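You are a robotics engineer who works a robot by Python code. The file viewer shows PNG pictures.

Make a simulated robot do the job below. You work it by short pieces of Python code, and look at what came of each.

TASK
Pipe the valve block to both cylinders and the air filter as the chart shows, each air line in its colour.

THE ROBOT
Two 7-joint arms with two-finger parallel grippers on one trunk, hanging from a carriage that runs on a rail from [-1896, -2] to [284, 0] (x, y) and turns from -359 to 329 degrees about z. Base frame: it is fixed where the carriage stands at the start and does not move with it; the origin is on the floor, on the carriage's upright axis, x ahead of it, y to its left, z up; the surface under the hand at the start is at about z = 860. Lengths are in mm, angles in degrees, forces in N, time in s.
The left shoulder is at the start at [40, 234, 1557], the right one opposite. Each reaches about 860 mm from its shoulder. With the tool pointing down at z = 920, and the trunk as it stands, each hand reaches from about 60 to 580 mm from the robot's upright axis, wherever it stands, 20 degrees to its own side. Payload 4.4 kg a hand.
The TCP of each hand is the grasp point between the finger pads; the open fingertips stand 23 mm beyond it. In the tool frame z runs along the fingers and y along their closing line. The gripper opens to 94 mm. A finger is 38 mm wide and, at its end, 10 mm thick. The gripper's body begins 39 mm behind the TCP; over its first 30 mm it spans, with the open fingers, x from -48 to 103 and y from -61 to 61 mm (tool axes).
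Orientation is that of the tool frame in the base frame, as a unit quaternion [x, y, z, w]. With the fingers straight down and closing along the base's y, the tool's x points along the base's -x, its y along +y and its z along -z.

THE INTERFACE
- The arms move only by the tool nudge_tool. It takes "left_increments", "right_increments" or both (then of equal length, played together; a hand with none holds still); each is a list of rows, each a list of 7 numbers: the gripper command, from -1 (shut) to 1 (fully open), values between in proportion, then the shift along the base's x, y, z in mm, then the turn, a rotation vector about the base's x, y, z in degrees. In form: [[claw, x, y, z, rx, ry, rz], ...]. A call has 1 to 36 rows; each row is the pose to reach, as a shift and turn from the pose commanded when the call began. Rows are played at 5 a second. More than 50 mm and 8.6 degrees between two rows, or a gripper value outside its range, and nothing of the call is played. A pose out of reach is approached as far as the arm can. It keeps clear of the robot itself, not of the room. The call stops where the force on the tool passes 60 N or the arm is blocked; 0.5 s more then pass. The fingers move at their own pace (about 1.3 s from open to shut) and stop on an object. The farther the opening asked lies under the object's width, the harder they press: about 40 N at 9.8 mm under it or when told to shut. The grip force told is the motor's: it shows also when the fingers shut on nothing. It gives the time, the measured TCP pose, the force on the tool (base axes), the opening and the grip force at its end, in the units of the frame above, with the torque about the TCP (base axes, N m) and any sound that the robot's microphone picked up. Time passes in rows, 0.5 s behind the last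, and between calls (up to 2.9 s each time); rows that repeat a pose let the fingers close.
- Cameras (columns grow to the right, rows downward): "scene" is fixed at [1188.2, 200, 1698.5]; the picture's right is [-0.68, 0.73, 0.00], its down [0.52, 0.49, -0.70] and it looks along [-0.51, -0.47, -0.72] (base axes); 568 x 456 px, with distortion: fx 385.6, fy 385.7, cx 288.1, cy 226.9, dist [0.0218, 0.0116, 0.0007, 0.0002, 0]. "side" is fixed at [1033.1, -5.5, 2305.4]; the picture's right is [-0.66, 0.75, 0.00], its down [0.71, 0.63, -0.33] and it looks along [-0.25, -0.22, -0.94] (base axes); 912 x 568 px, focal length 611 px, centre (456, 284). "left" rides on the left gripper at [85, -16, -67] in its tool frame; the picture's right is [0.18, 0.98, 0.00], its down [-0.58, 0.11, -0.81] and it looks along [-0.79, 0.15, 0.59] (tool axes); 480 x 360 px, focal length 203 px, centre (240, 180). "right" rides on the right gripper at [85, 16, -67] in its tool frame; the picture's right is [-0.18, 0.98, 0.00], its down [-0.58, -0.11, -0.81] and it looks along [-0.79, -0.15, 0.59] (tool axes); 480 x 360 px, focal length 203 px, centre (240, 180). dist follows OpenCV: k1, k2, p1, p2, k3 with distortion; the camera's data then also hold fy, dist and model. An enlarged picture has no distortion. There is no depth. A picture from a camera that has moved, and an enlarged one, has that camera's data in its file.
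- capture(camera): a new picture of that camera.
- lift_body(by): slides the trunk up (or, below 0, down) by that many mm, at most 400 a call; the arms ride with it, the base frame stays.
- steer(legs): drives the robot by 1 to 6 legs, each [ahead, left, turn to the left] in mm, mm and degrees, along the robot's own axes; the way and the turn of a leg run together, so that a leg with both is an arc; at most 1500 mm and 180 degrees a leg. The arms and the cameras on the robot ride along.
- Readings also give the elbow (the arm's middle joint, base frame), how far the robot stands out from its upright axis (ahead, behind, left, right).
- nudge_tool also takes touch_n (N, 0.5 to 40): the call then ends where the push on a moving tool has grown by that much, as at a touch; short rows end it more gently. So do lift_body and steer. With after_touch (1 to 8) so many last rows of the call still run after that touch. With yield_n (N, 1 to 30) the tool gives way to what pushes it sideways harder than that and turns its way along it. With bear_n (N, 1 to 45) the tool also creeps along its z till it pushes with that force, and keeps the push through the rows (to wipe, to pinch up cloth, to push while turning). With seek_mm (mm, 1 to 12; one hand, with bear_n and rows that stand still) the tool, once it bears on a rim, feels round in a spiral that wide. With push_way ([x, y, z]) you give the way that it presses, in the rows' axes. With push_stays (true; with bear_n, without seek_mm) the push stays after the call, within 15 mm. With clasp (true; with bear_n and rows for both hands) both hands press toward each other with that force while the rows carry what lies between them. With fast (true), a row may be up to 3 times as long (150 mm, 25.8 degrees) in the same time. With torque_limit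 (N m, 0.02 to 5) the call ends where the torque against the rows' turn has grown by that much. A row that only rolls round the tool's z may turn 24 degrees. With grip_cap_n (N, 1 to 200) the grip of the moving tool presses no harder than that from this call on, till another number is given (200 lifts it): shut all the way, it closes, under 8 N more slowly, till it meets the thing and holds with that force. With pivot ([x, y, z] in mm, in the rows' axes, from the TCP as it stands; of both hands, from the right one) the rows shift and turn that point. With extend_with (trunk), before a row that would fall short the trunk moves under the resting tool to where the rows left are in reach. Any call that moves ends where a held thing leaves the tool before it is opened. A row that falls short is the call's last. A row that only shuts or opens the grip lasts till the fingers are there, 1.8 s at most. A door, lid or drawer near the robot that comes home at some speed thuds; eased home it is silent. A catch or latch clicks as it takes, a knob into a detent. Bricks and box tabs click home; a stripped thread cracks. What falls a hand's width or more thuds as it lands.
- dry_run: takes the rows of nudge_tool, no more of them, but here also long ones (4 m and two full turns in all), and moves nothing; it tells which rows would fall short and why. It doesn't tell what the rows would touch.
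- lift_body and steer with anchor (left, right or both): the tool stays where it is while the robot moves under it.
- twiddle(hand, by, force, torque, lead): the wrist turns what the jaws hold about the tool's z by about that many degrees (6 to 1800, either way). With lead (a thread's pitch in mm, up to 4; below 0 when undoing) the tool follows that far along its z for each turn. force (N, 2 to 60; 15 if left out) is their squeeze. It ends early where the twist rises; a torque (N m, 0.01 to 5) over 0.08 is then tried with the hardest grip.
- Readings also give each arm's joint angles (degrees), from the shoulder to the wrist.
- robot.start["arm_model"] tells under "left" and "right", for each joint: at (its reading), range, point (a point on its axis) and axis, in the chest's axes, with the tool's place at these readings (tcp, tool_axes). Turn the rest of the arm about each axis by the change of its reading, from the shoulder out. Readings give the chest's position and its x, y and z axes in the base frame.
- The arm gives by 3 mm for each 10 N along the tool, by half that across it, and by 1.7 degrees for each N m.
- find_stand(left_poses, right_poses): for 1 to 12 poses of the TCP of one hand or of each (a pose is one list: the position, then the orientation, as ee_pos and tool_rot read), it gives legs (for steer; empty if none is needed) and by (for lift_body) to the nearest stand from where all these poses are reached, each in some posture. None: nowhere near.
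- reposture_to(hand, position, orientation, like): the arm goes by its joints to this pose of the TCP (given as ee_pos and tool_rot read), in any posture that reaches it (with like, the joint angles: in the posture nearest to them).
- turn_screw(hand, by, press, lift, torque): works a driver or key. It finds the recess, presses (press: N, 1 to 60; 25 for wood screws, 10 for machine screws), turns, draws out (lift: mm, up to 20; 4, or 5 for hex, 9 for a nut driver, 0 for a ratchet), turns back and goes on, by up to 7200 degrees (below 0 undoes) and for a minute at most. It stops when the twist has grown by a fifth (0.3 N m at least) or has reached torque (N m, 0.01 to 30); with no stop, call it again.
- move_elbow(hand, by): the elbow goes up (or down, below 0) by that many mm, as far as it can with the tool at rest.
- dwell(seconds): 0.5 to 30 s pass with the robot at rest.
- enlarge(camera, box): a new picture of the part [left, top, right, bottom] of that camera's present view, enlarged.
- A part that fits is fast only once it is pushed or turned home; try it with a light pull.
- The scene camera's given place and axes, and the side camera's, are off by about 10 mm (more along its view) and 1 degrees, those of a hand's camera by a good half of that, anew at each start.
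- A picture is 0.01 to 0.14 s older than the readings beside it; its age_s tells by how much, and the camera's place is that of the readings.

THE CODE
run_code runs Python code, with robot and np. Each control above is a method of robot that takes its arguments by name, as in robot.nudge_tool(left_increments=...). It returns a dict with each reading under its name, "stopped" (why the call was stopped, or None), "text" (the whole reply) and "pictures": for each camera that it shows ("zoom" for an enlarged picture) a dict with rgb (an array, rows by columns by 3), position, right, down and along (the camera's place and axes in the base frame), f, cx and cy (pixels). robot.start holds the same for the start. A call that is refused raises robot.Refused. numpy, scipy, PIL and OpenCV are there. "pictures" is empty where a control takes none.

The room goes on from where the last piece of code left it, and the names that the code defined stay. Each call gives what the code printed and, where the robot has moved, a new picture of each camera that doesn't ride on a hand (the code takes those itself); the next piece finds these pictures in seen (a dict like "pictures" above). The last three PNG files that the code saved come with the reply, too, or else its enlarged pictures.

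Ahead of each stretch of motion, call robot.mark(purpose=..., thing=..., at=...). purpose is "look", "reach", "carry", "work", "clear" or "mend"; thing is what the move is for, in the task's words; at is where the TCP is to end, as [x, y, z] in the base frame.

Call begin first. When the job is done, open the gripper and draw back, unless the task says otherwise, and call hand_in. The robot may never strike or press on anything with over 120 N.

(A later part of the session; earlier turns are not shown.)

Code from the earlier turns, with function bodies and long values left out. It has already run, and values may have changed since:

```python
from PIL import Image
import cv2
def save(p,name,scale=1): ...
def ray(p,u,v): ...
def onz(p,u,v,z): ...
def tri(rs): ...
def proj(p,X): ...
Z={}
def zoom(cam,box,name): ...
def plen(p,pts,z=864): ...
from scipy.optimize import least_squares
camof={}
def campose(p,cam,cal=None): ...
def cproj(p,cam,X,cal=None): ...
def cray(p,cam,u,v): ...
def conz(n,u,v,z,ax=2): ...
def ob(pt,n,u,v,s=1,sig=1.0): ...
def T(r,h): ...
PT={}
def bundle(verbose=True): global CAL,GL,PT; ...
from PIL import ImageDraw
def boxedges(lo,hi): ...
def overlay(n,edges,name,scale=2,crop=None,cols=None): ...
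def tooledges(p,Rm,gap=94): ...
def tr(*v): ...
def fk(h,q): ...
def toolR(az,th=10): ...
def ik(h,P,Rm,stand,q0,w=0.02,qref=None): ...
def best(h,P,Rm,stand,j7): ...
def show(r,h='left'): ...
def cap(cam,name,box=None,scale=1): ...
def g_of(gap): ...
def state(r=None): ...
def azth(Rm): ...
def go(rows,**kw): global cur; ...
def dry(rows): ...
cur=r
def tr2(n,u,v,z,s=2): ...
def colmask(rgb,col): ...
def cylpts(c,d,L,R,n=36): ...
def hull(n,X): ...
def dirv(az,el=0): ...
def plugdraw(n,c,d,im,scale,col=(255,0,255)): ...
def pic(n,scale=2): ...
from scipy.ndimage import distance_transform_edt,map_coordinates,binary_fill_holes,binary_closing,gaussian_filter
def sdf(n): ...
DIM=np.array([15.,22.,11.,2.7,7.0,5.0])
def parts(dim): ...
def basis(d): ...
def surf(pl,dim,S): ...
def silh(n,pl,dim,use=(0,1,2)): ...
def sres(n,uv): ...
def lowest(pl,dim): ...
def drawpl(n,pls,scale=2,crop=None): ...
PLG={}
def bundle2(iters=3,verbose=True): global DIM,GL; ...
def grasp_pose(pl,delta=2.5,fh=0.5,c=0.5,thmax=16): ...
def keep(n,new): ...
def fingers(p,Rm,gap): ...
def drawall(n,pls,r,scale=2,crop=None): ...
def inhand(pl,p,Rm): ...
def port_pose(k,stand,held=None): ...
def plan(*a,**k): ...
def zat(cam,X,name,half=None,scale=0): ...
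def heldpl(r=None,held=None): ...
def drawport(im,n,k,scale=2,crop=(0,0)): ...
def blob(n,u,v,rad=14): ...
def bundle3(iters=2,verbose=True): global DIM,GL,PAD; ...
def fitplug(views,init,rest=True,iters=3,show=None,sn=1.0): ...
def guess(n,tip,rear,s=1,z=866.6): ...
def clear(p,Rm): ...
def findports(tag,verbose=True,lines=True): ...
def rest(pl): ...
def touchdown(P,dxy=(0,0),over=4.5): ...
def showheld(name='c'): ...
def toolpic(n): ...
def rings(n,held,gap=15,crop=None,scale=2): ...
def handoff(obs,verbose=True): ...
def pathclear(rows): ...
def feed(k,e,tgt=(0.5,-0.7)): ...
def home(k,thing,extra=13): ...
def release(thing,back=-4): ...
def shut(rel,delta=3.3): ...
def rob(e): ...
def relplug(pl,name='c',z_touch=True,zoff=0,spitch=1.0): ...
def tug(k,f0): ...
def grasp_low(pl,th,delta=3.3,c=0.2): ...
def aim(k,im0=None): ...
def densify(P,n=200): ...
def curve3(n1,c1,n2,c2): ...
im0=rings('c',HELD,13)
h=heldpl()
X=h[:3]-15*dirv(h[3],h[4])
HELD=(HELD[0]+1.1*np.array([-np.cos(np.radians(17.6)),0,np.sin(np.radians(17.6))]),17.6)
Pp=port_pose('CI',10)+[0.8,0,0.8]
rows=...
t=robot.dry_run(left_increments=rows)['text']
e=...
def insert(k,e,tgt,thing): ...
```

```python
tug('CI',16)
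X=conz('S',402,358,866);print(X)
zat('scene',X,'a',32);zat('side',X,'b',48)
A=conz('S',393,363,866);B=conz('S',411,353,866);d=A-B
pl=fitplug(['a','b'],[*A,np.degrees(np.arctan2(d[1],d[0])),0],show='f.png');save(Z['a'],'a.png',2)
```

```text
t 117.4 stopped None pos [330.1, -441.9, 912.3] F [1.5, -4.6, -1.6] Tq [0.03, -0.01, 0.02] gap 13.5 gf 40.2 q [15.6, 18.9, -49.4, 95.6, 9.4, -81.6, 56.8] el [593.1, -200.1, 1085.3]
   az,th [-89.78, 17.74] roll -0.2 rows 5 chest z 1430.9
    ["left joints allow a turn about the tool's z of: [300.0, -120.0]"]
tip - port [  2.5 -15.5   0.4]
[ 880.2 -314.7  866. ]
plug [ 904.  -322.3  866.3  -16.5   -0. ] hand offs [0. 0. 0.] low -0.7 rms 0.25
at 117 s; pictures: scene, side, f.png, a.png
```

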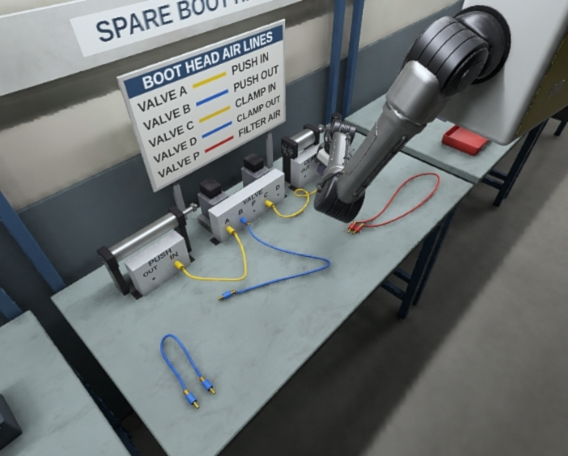

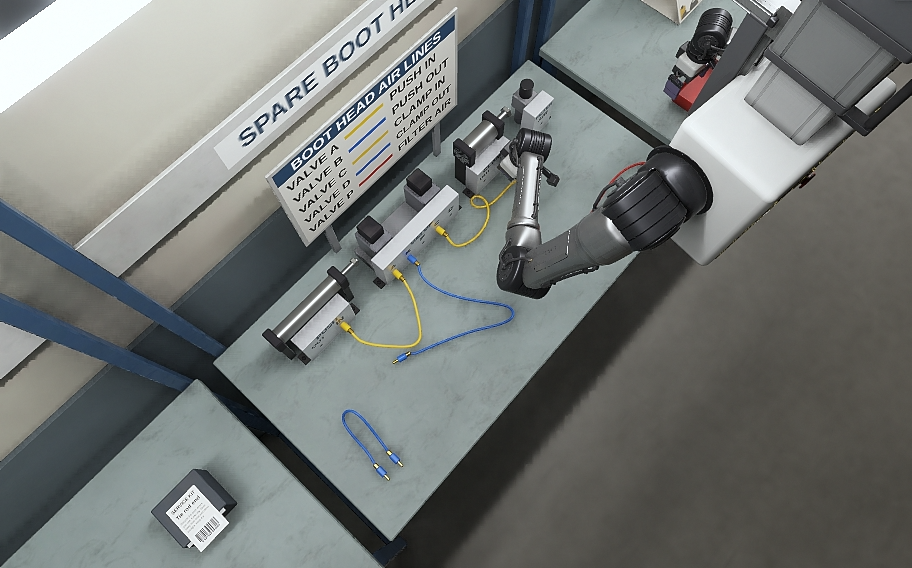

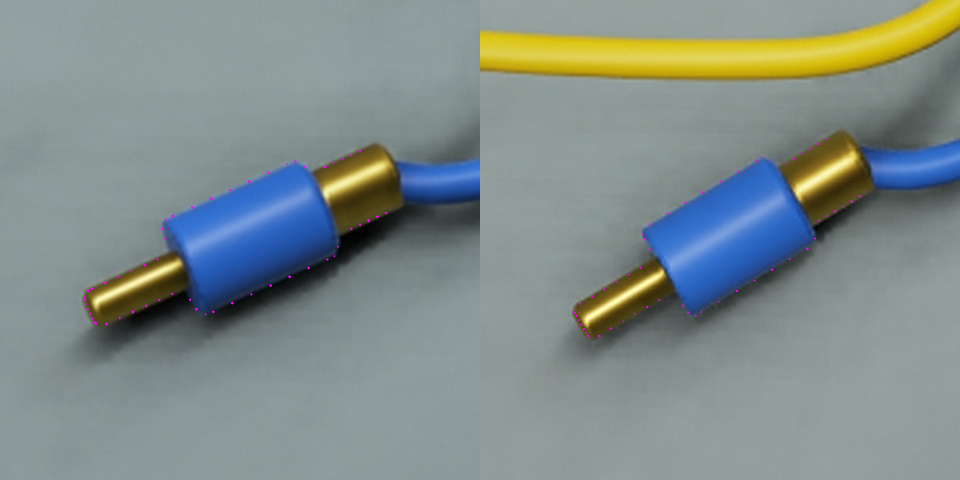

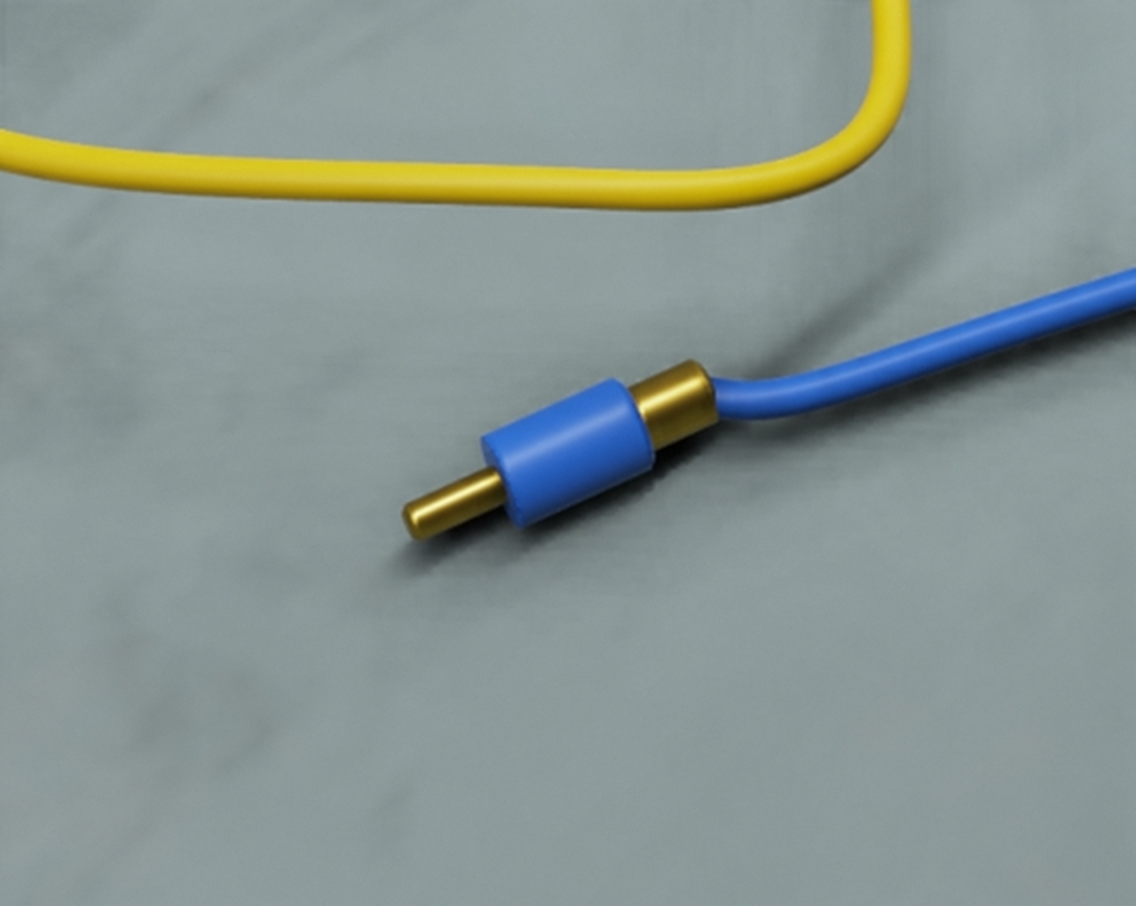

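```python
def centerline(n,col):
    rgb=Z[n]['rgb'];m=colmask(rgb,col).astype(np.uint8);m=cv2.morphologyEx(m,cv2.MORPH_CLOSE,np.ones((3,3)))
    dt=distance_transform_edt(m);from scipy.ndimage import maximum_filter
    ridge=(dt>=maximum_filter(dt,3)-0.35)&(dt>1.5);v,u=np.nonzero(ridge);return np.stack([u+.5,v+.5],1)
def hose3(n1,n2,col,step=25,zr=(858,990)):
    c1=centerline(n1,col);c2=centerline(n2,col);o2,R2=campose(Z[n2],camof[n2]);p=Z[n2]
    D2=np.stack([(c2[:,0]-p['cx'])/p['f'],(c2[:,1]-p['cy'])/p['f'],np.ones(len(c2))],1)@R2.T;D2/=np.linalg.norm(D2,axis=1)[:,None]
    sel=[]
    for x in c1:
        if all(np.linalg.norm(x-s)>step for s in sel): sel.append(x)
    out=[]
    for x in sel:
        o1,d1=cray(Z[n1],camof[n1],*x);w=o1-o2;b=D2@d1;dd=w@d1;ee=D2@w;t=(b*ee-dd)/(1-b*b);s=(ee-b*dd)/(1-b*b);X=o1+np.outer(t,d1);err=np.linalg.norm(X-(o2+D2*s[:,None]),axis=1)
        k=(err<0.35)&(X[:,2]>zr[0])&(X[:,2]<zr[1])
        if k.any(): out.append((X[k].mean(0),X[k][:,2].min(),X[k][:,2].max()))
    for X,a,b in out: print(X,round(a),round(b))
    return out
zat('side',(850,-340,900),'b',48,1);zat('scene',(850,-340,900),'a',36,2)
H=hose3('b','a','y',50)
pl=rest(pl);P,az,th=grasp_pose(pl,delta=3.3,fh=0.5,c=0.2);print(P,az,th)
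```

```text
[ 771.6 -367.2  890.5] 874 906
[ 779.2 -356.3  889.7] 858 913
[ 787.3 -345.3  890.6] 859 927
[ 797.8 -331.4  904.4] 863 953
[ 811.2 -314.5  934.9] 878 990
[ 813.3 -314.4  892.4] 892 893
[ 825.7 -307.8  897.1] 897 898
[ 914.7 -395.7  901.1] 901 901
[ 839.2 -306.7  903.2] 903 903
[ 908.8 -383.9  902.8] 902 903
[ 902.1 -372.8  904.4] 904 905
[ 895.2 -361.9  906.7] 907 907
[ 851.7 -311.7  907.9] 908 908
[ 887.8 -351.5  908.3] 908 909
[ 880.2 -341.4  909.6] 909 910
[ 872.1 -331.9  910.1] 909 911
[ 864.1 -322.4  910.3] 910 911
[ 865.3 -299.6  915.3] 869 939
[ 896.9 -306.1  926.5] 867 971
[ 864.5 -310.6  886. ] -16.462045642952127 11.9994247081599
at 117 s; pictures: b.png, a.png
```

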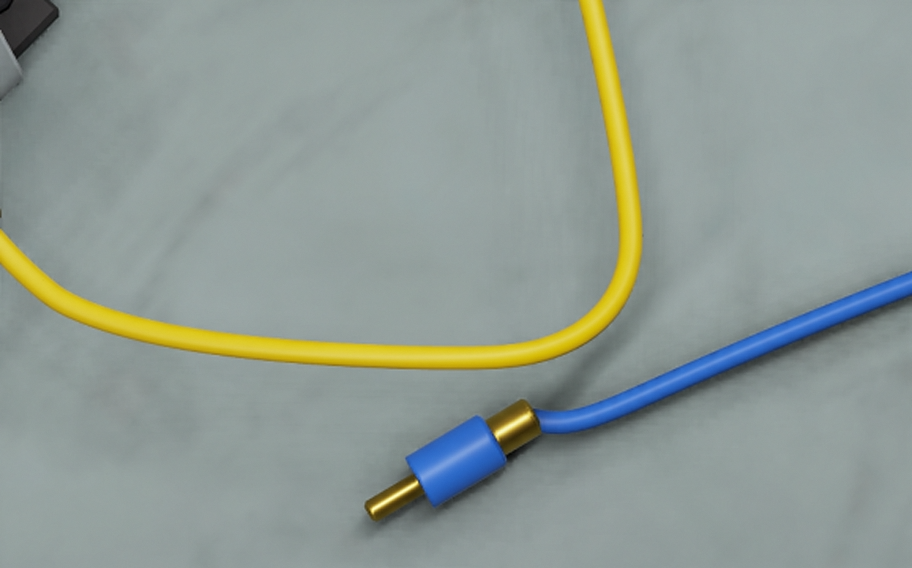

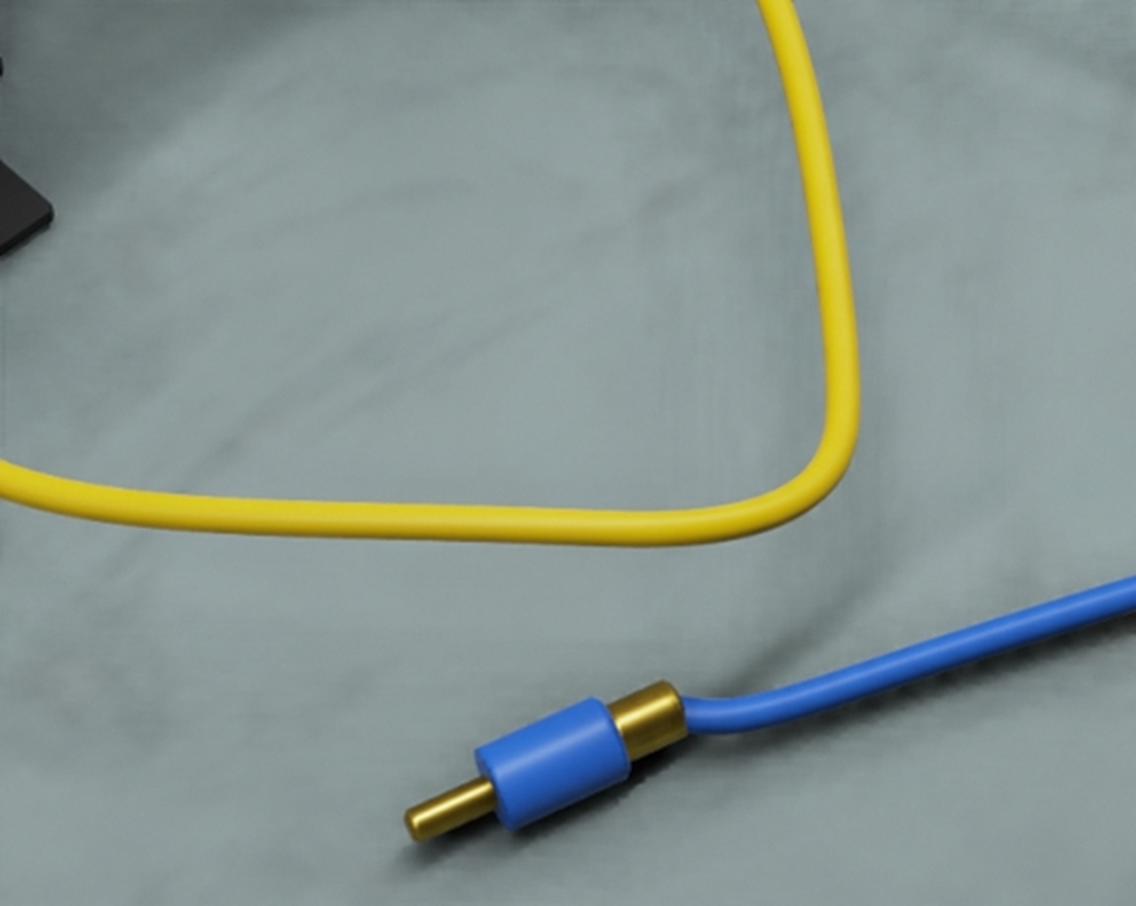

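```python
release('long yellow air line, plug in clamp cylinder IN',-2.2)
p0=state()[0];O=P+[33,27,0]
rows=plan([(p0+[0,12,36],-90,17),(p0+[45,60,72],-82,14),(O+[-60,0,92],az-6,th),(O+[0,0,72],az,th),(O+[0,0,22],az,th)],smooth=0.02)
t=robot.dry_run(left_increments=rows)['text'];print(t,len(rows),pathclear(rows))
if 'every row' in t:
    robot.mark(purpose='reach',thing='long blue air line, second plug',at=list(P))
    go(rows)
    zat('side',(430,-420,880),'b',75,1);zat('scene',(430,-420,880),'a',50,2);cap('left','c',None,2)
```

```text
t 118.5 stopped None pos [329.2, -442.5, 912.5] F [-0.7, 0.9, 1.2] Tq [-0.01, 0.0, 0.05] gap 26.4 gf 0.0 q [15.6, 18.9, -49.4, 95.5, 9.2, -81.4, 56.8] el [593.1, -200.1, 1085.3]
   az,th [-89.85, 17.81] roll -0.11 rows 3 chest z 1430.9
    ["left joints allow a turn about the tool's z of: [300.0, -120.0]"]
every row is in reach 19 {('box', 'clamp'): 10.9, ('rail', 'clamp'): 19.1, ('fing', 'clamp'): 6.2}
t 122.7 stopped None pos [896.7, -284.2, 907.0] F [-0.7, -0.5, 0.1] Tq [0.02, -0.01, -0.01] gap 26.4 gf 0.1 q [-37.9, 53.2, 12.0, 87.7, 45.5, -57.5, 77.3] el [824.3, 0.5, 1240.1]
   az,th [-16.53, 11.82] roll 0.09 rows 19 chest z 1430.9
    ["left joints allow a turn about the tool's z of: [280.0, -230.0]"]
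at 123 s; pictures: scene, side, b.png, a.png, c.png
```

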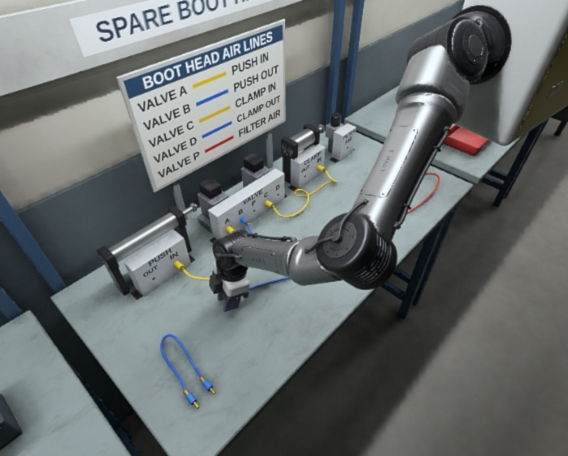

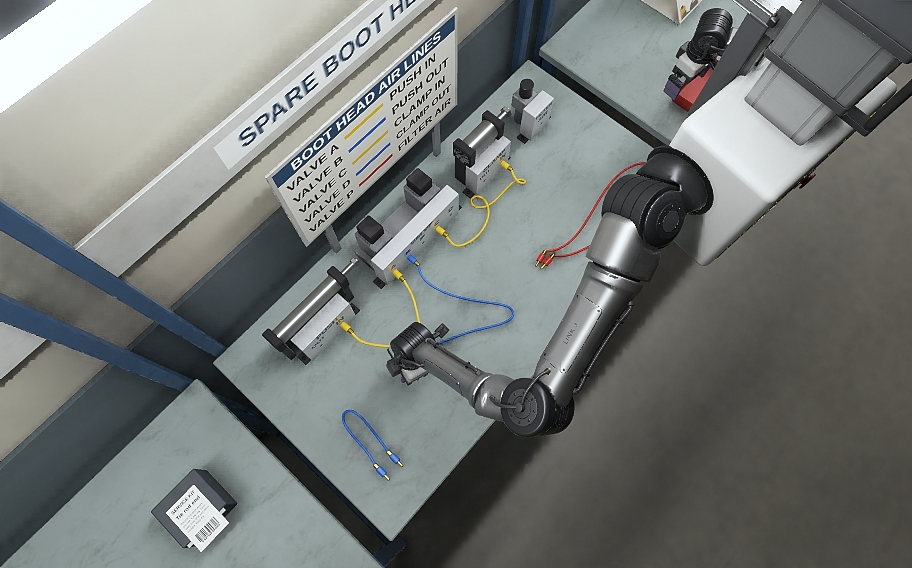

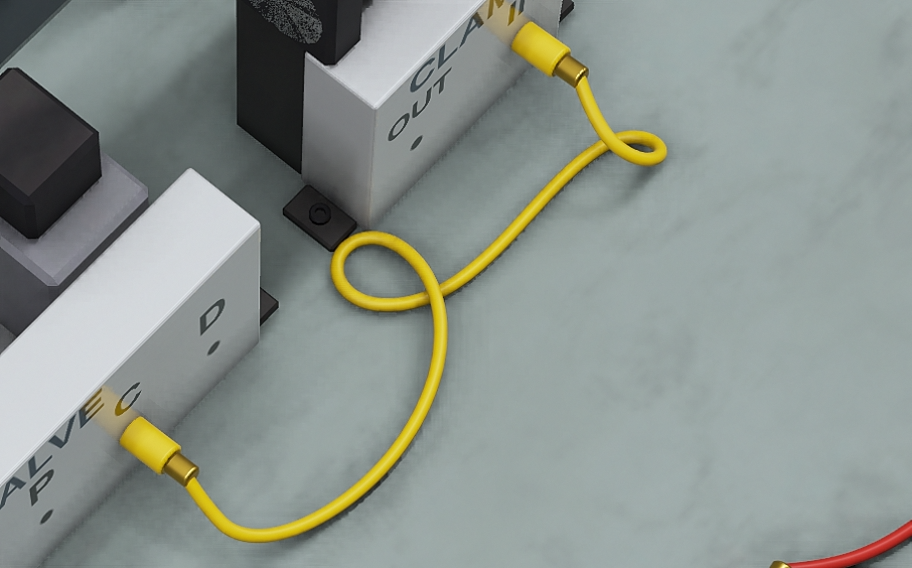

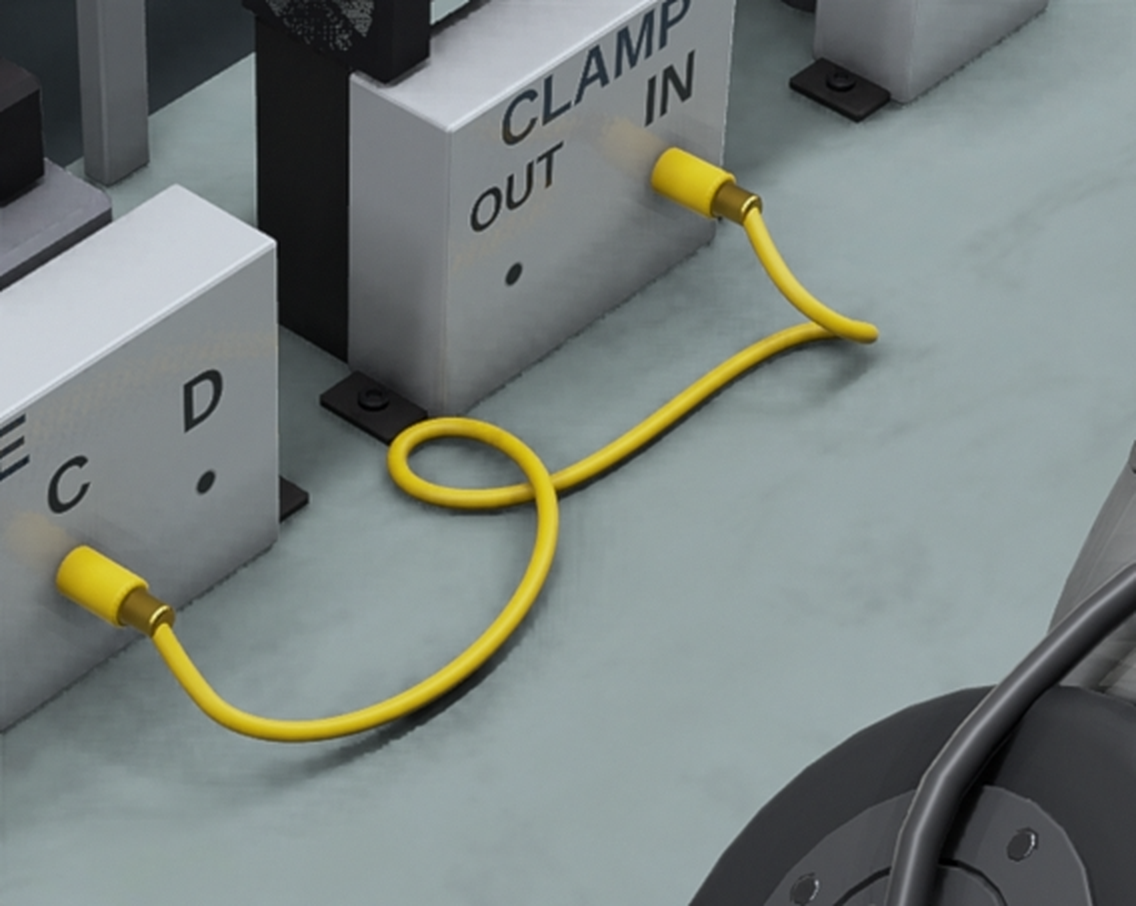

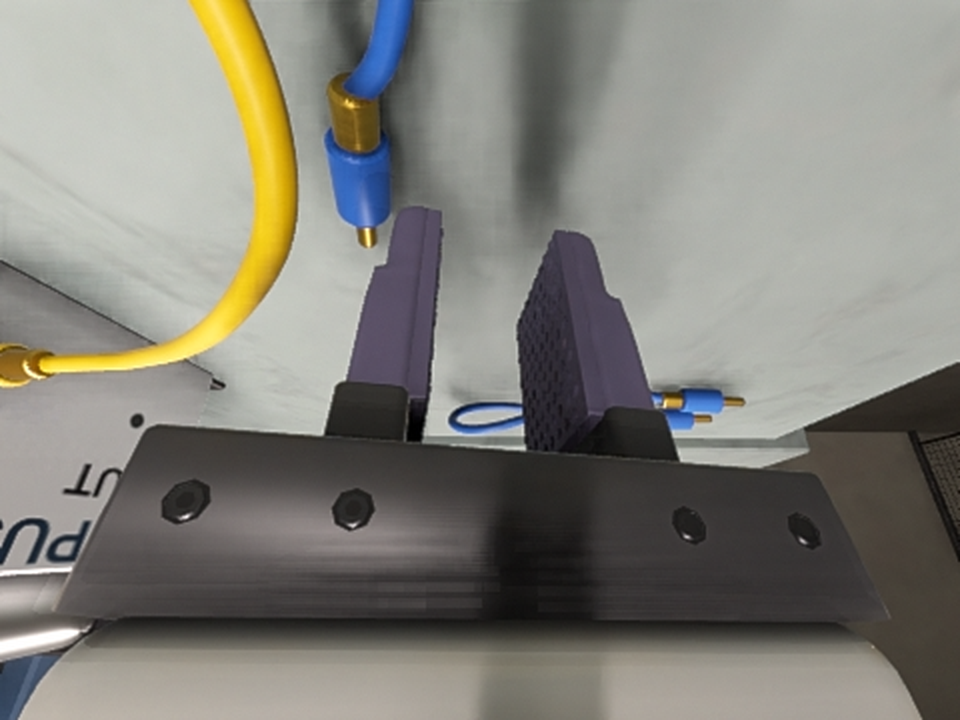

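```python
rows=plan([(P+[3,2,20],az,th),(P+[0.5,0,8],az,th)],vmax=7,smooth=0.06,ramp=1)
go(rows,touch_n=12)
rel=relplug(pl,z_touch=False);cap('left','a',None,2)
```

```text
t 125.3 stopped None pos [866.9, -310.1, 893.9] F [0.3, 1.0, -0.2] Tq [-0.01, 0.02, -0.08] gap 26.1 gf 0.1 q [-30.8, 51.3, 6.8, 87.6, 41.4, -60.5, 80.1] el [811.6, -16.6, 1214.9]
   az,th [-16.54, 11.95] roll -0.0 rows 9 chest z 1430.2
    ["left joints allow a turn about the tool's z of: [280.0, -230.0]"]
plug [ 904.7 -321.9  867.1  -16.3    0.2] edge 0.3 delta 1.5 lateral -2.4 F above axis 8.7 TH 11.7 yaw 0.3
at 125 s; pictures: scene, side, c.png, a.png
```

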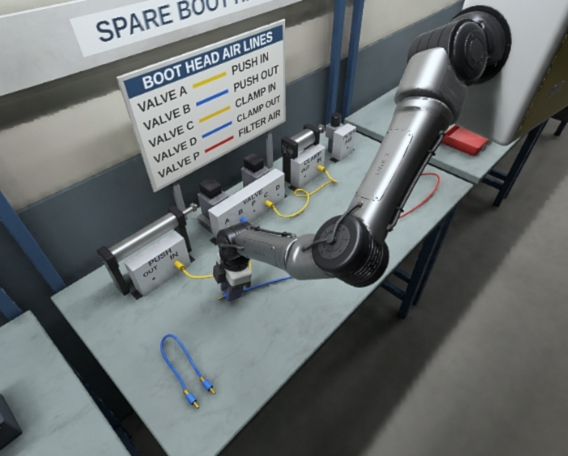

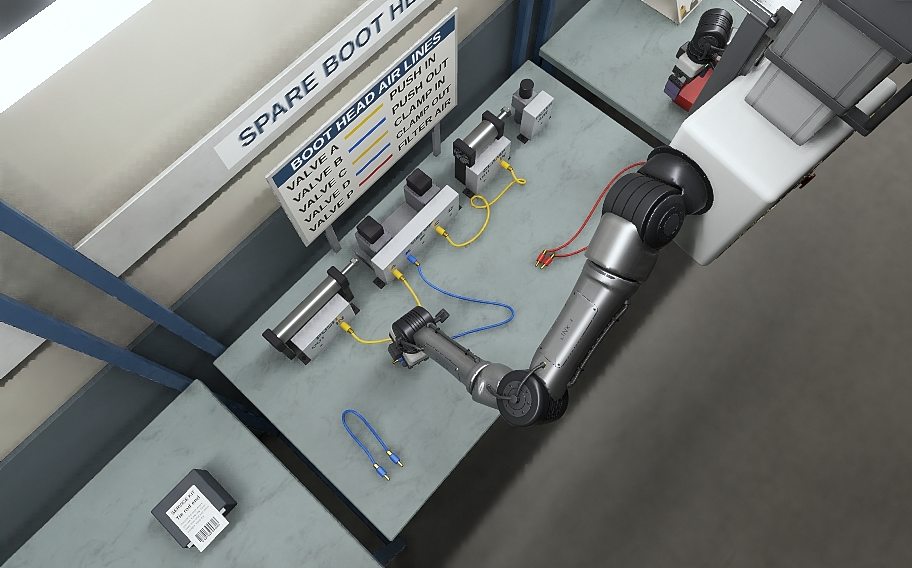

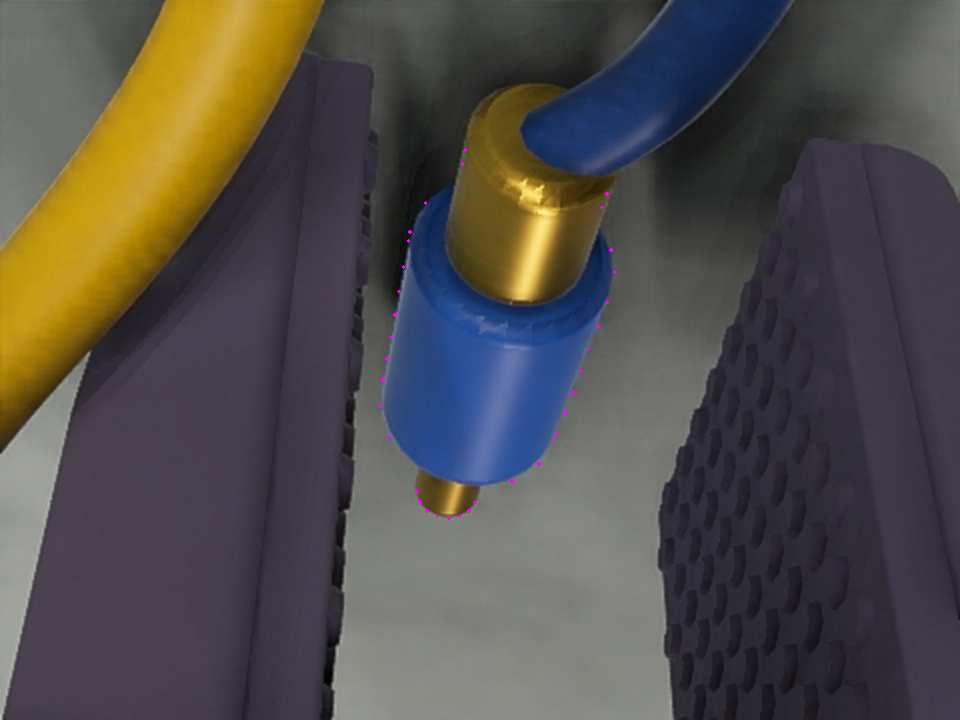

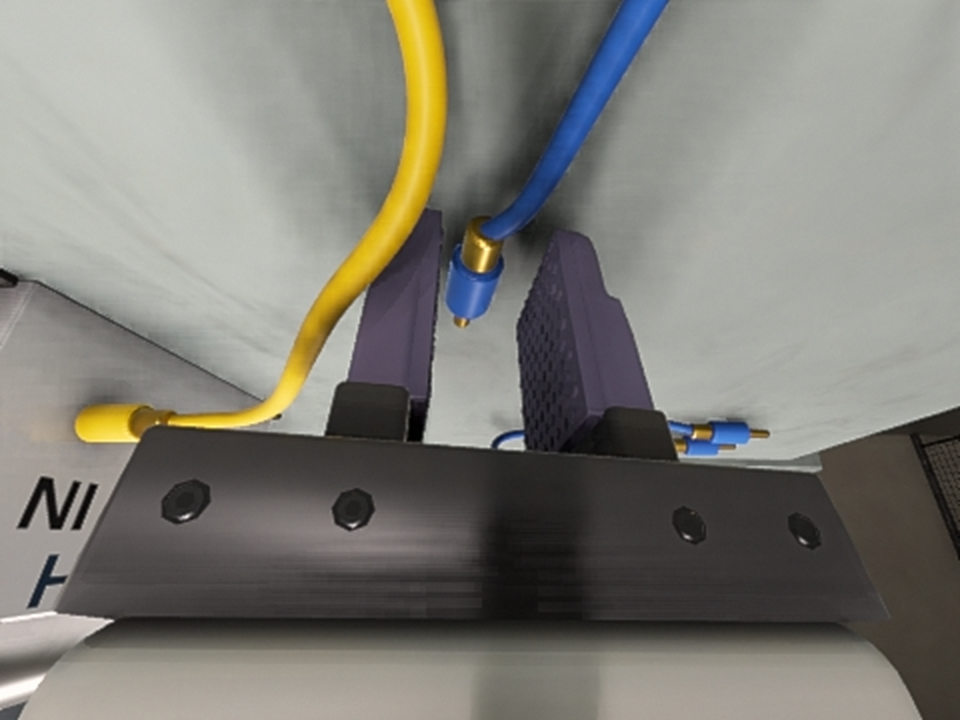

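```python
touchdown(P,(-2.0,-1.5));rel=relplug(pl);keep('c','k1')
dl=(rel[0][:3]-(rel[1]+rel[2]@[-18.7,0,22.6]))@dirv(rel[0][3],rel[0][4])-DIM[0]
if 0<dl<7:
    HELD=shut(rel,3.5);cap('left','c',[200,100,290,205],0);im0=rings('c',HELD,13)
    p0=state()[0];Pp=port_pose('PO',10)+[0.8,0,0.8]
    rows=plan([(p0+[26,22,10],-17,12),((950,-285,918),-40,12),(Pp+[0,55,5],-82,HELD[1]),(Pp,-90,HELD[1])],vmax=32,wmax=7,smooth=0.05)
    t=robot.dry_run(left_increments=rows)['text'];print(t,len(rows),pathclear(rows))
    if 'every row' in t:
        robot.mark(purpose='carry',thing='long blue air line to push cylinder OUT',at=list(port_pose('PO',-14.5)))
        go(rows);e=aim('PO',im0)
```

```text
t 127.1 stopped stopped in row 6 (left hand): the force on the tool changed by as much as was asked; the commanded pose now lies on the row's line, as far along as the tool got pos [864.1, -310.9, 886.8] F [1.0, 1.4, 0.6] Tq [0.01, 0.02, -0.03] gap 26.2 gf 0.1 q [-29.3, 50.5, 5.6, 86.4, 40.6, -60.2, 80.0] el [809.6, -20.9, 1208.9]
   az,th [-16.54, 11.95] roll -0.0 rows 7 chest z 1430.1
    ["left joints allow a turn about the tool's z of: [280.0, -230.0]", "stopped in row 6 (left hand): the force on the tool changed by as much as was asked; the commanded pose now lies on the row's line, as far along as the tool got"]
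low corner z 860.8
plug [ 901.6 -321.7  868.1  -16.3    0.4] edge 0.36 delta 3.0 lateral -0.3 F above axis 0.2 TH 11.5 yaw 0.3
t 128.2 stopped None pos [865.0, -311.1, 886.5] F [3.3, -0.4, 1.1] Tq [0.0, 0.0, 0.0] gap 13.5 gf 39.6 q [-29.3, 50.5, 5.7, 86.4, 40.6, -60.2, 79.9] el [809.7, -20.6, 1209.4]
   az,th [-16.54, 11.95] roll -0.0 rows 3 chest z 1430.2
    ["left joints allow a turn about the tool's z of: [280.0, -230.0]"]
held (array([-35.8,   0. ,  26.2]), np.float64(11.535771419957701))
every row is in reach 14 {('box', 'push'): 13.8}
t 131.5 stopped None pos [988.5, -420.3, 919.4] F [0.4, 0.5, -0.3] Tq [0.02, -0.01, 0.05] gap 13.5 gf 40.1 q [4.4, 57.6, -9.1, 42.4, 76.9, -54.5, -35.2] el [811.9, -155.2, 1226.2]
   az,th [-89.93, 11.61] roll -0.09 rows 14 chest z 1430.2
    ["left joints allow a turn about the tool's z of: [130.0, -210.0]"]
[]
reading: tip - port [-0.6  9.9  0.4]  picture pose: [-0.4 10.  -0.3]
at 131 s; pictures: scene, side, c.png
```

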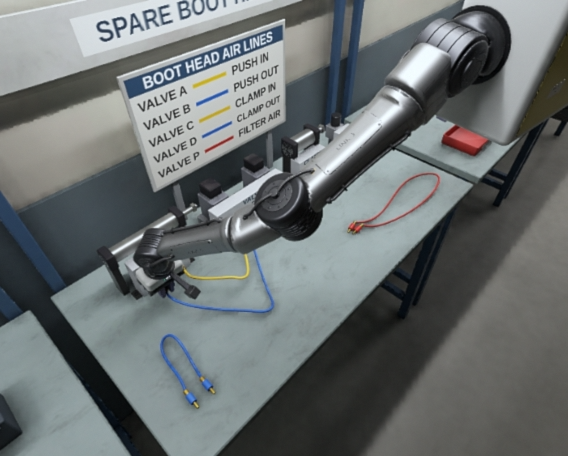

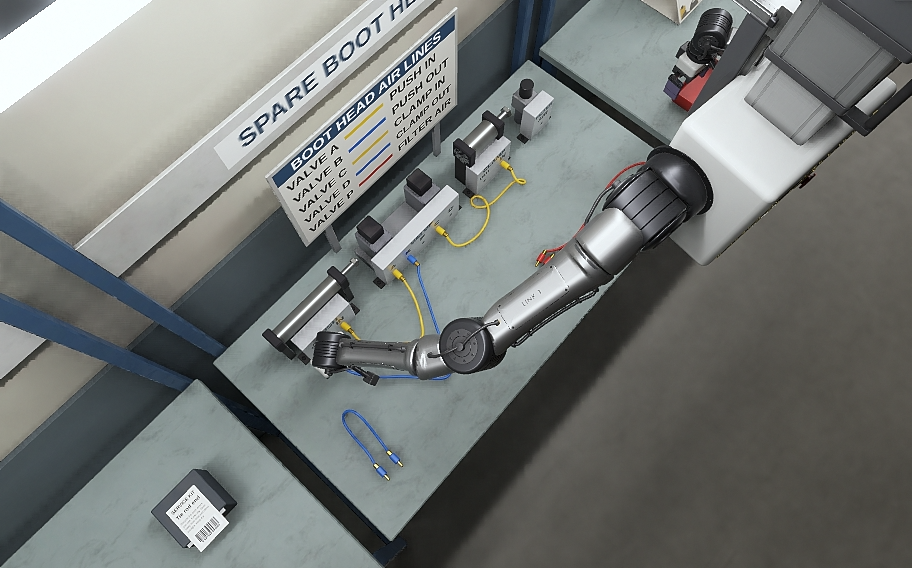

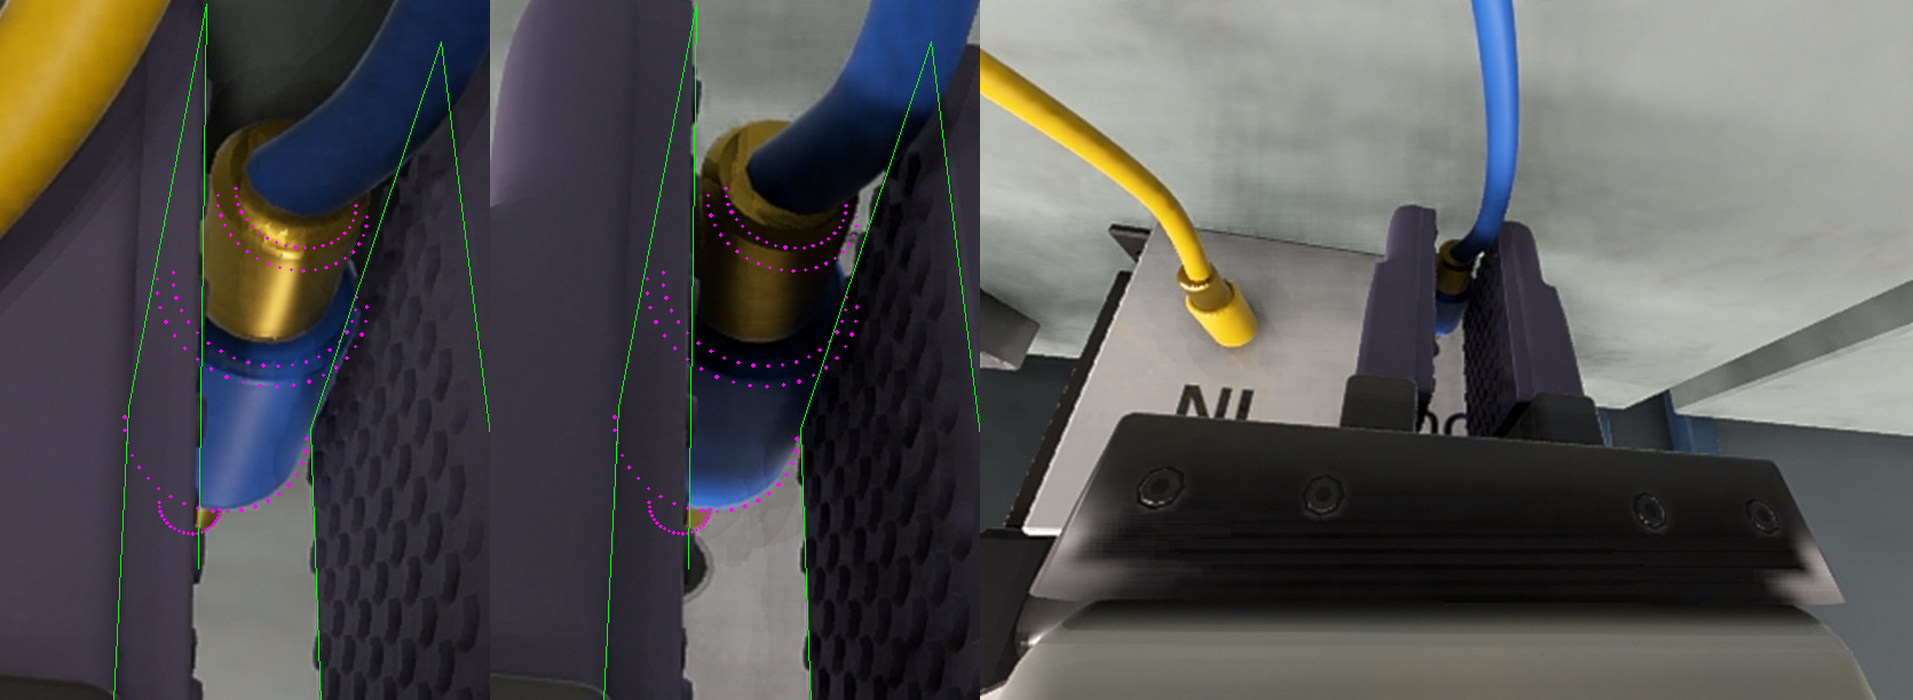

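```python
def arcfit(k,name='a',ady=0.4):
    zat('left',PT[k],name,20);g=gaussian_filter(Z[name]['rgb'].astype(float).mean(2),1.0);p,Rm=toolpic(name)
    w=np.array([-0.5,ady,-1.0])
    for it in range(3):
        pts=[]
        for a in np.radians(np.arange(-60,75,7.5)):
            rr=np.linspace(2.3,4.8,60);X=PT[k]-w+np.stack([rr*np.cos(a),0*rr,rr*np.sin(a)],1);uv=cproj(Z[name],'left',X);v=map_coordinates(g,[uv[:,1]-.5,uv[:,0]-.5],order=1)
            rgb=Z[name]['rgb'][np.clip(uv[:,1].astype(int),0,359),np.clip(uv[:,0].astype(int),0,479)].astype(float)
            i=np.argmax(np.diff(v))
            if 6<i<50 and v[i-6]<52 and v[i+7]>78 and abs(rgb[i-6,2]-rgb[i-6,1])<7: pts.append((uv[i]+uv[i+1])/2)
        X=np.array([conz(name,u,v,PT[k][1]-ady,1) for u,v in pts])
        s=least_squares(lambda c:np.r_[(np.hypot(X[:,0]-c[0],X[:,2]-c[1])-3.52)/0.05,(c-(PT[k]-[-0.5,0,-1])[[0,2]])/1.5],(PT[k]-w)[[0,2]],loss='soft_l1');w=np.array([PT[k][0]-s.x[0],ady,PT[k][2]-s.x[1]])
    im=pic(name);dr=ImageDraw.Draw(im)
    for x,y in np.array(pts)*2: dr.ellipse([x-2,y-2,x+2,y+2],fill=(255,0,0))
    t=np.linspace(0,2*np.pi,40);dr.line([tuple(x) for x in cproj(Z[name],'left',PT[k]-w+3.52*np.stack([np.cos(t),0*t,np.sin(t)],1))*2],fill=(0,255,255));im.save(name+'.png')
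    e=p+w+Rm@HELD[0]-PT[k];print(len(pts),'w',w,'tip - port',e);return e
e=arcfit('PO')
```

```text
14 w [-0.4  0.4 -0.3] tip - port [-0.9 10.4 -0.6]
at 131 s; pictures: a.png
```

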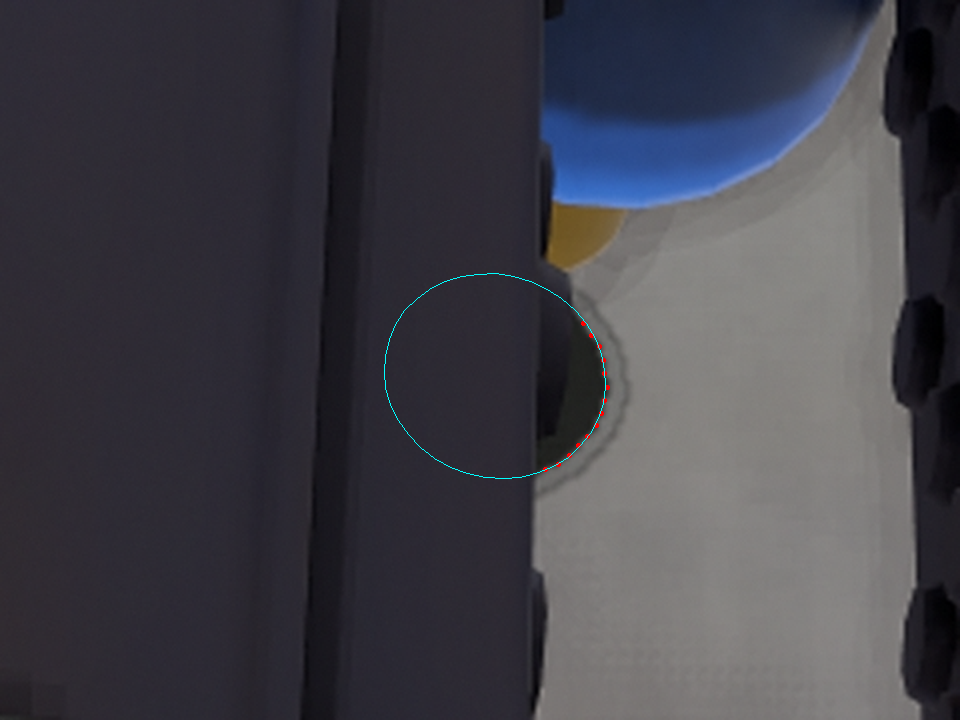

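```python
d=insert('PO',e,(0.0,0.5),'long blue air line, push home in push cylinder OUT')
cap('left','c',[200,100,290,205],0);Image.fromarray(rings('c',HELD,13)).save('c.png')
```

```text
t 133.1 stopped stopped in row 5 (left hand): the force on the tool changed by as much as was asked; the commanded pose now lies on the row's line, as far along as the tool got pos [989.4, -430.2, 919.6] F [0.1, 3.4, 0.6] Tq [-0.02, 0.05, 0.04] gap 13.5 gf 40.1 q [8.0, 56.9, -10.1, 39.7, 75.7, -55.4, -36.2] el [808.4, -170.0, 1227.3]
   az,th [-89.75, 11.77] roll 0.06 rows 9 chest z 1430.1
    ["left joints allow a turn about the tool's z of: [130.0, -210.0]", "stopped in row 5 (left hand): the force on the tool changed by as much as was asked; the commanded pose now lies on the row's line, as far along as the tool got"]
depth -0.5
at 133 s; pictures: scene, side, c.png
```

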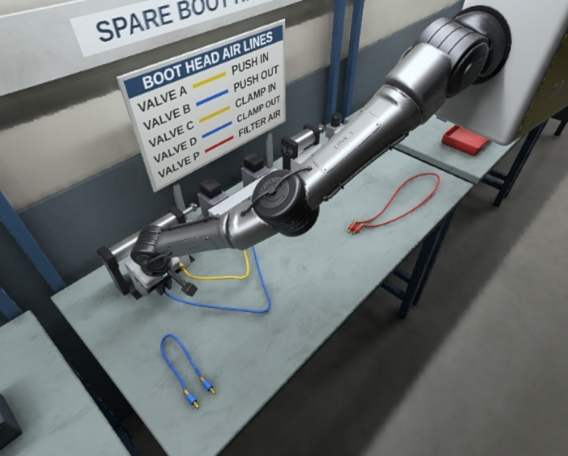

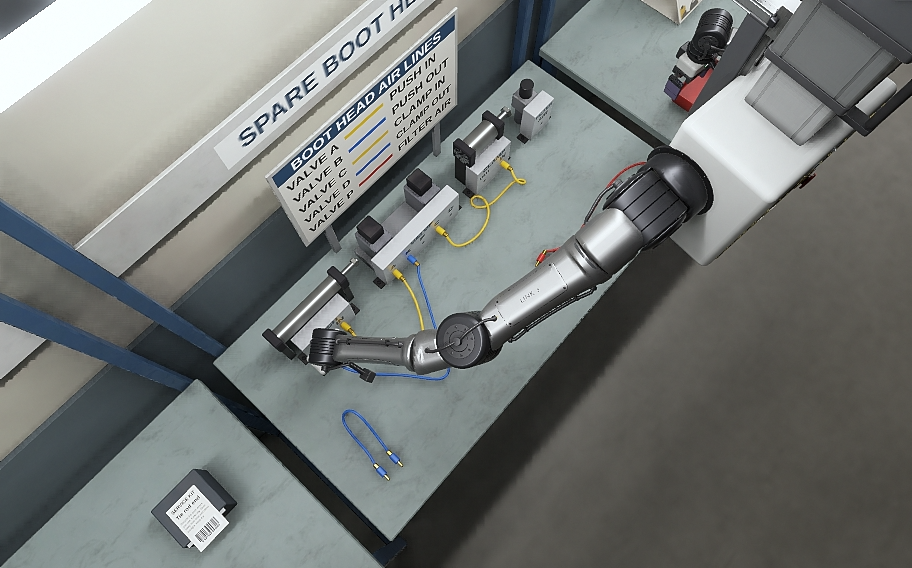

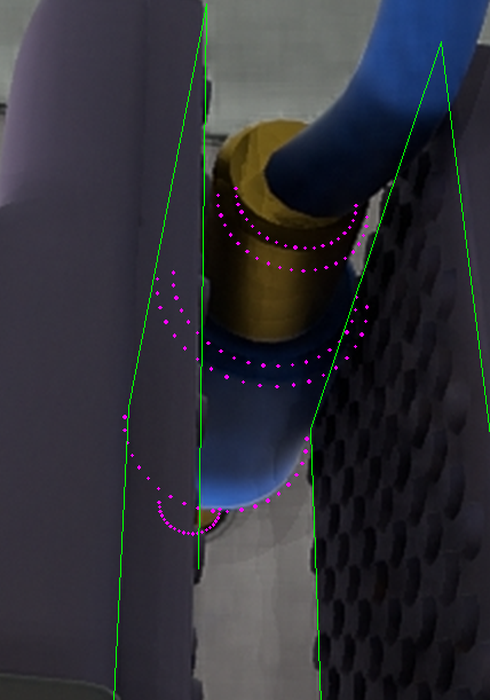

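```python
robot.mark(purpose='work',thing='long blue air line, push home in push cylinder OUT',at=list(port_pose('PO',-14.5)))
r=go([[-1,0,0,0,0,0,0]]*3,bear_n=22,seek_mm=2,push_way=[0,-1,0]);print('tip - port',heldpl()[:3]-PT['PO'])
cap('left','c',[200,100,290,205],0);Image.fromarray(rings('c',HELD,13)).save('c.png')
```

```text
t 137.0 stopped stopped in row 3 (left hand): it sank and bears again, or is held from two sides; the commanded pose is now the measured one pos [989.1, -444.4, 921.6] F [0.0, 7.0, 0.5] Tq [-0.04, 0.02, 0.02] gap 13.5 gf 39.8 q [16.8, 55.1, -13.4, 32.1, 72.2, -58.6, -39.1] el [799.5, -202.5, 1227.4]
   az,th [-90.26, 9.01] roll -0.22 rows 3 chest z 1430.8
    ["left joints allow a turn about the tool's z of: [130.0, -210.0]", 'the left tool went since the first touch: [0.3, -14.1, 1.4]', 'heard: snap', 'stopped in row 3 (left hand): it sank and bears again, or is held from two sides; the commanded pose is now the measured one']
tip - port [ -0.3 -13.3   0.7]
at 137 s; pictures: scene, side, c.png
```

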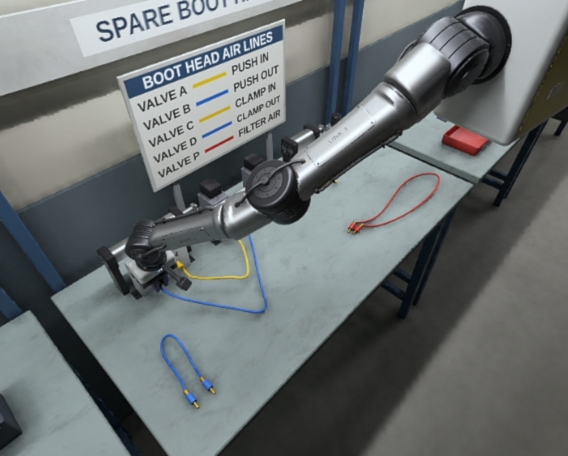

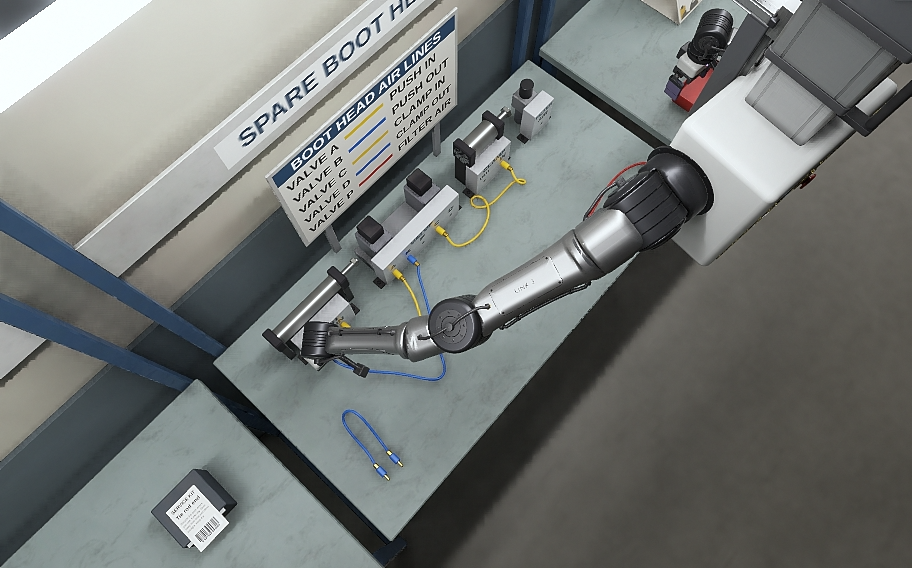

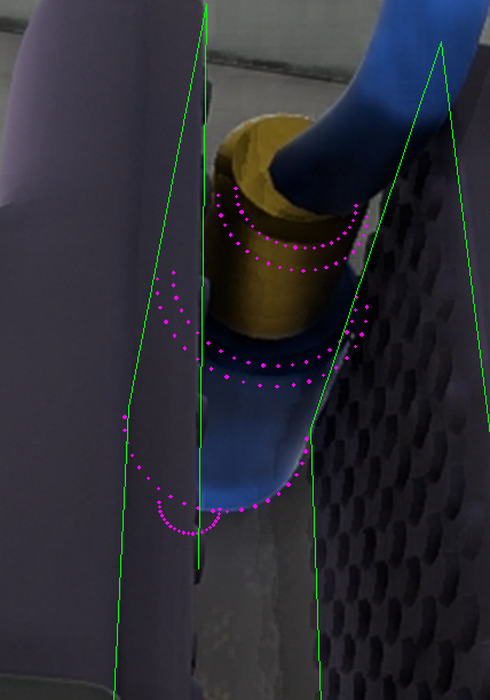

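```python
tug('PO',7.5)
zat('side',(470,-420,880),'b',60,1)
for u,v in []: pass
c=centerline('b','y');sel=[]
for x in c:
    if all(np.linalg.norm(x-s)>40 for s in sel): sel.append(x)
im=pic('b',1);dr=ImageDraw.Draw(im)
for x in sel:
    X=conz('b',*x,866);dr.text((x[0]+8,x[1]),'%d,%d'%(X[0],X[1]),fill=(200,0,0))
im.save('b.png')
X=PLG['b1a'][:3]+[-20,-25,0];zat('scene',X,'a',36);drawpl('a',[PLG['b1a'],PLG['b1b']]).save('a.png')
```

```text
t 138.1 stopped None pos [988.9, -444.2, 921.4] F [3.7, -7.9, -6.5] Tq [0.04, -0.07, 0.15] gap 13.5 gf 40.3 q [15.3, 55.4, -12.9, 33.5, 72.5, -58.1, -38.3] el [801.8, -195.2, 1227.3]
   az,th [-90.17, 9.41] roll -0.15 rows 5 chest z 1430.8
    ["left joints allow a turn about the tool's z of: [130.0, -210.0]"]
tip - port [ -0.4 -13.3   0.8]
at 138 s; pictures: scene, side, b.png, a.png
```

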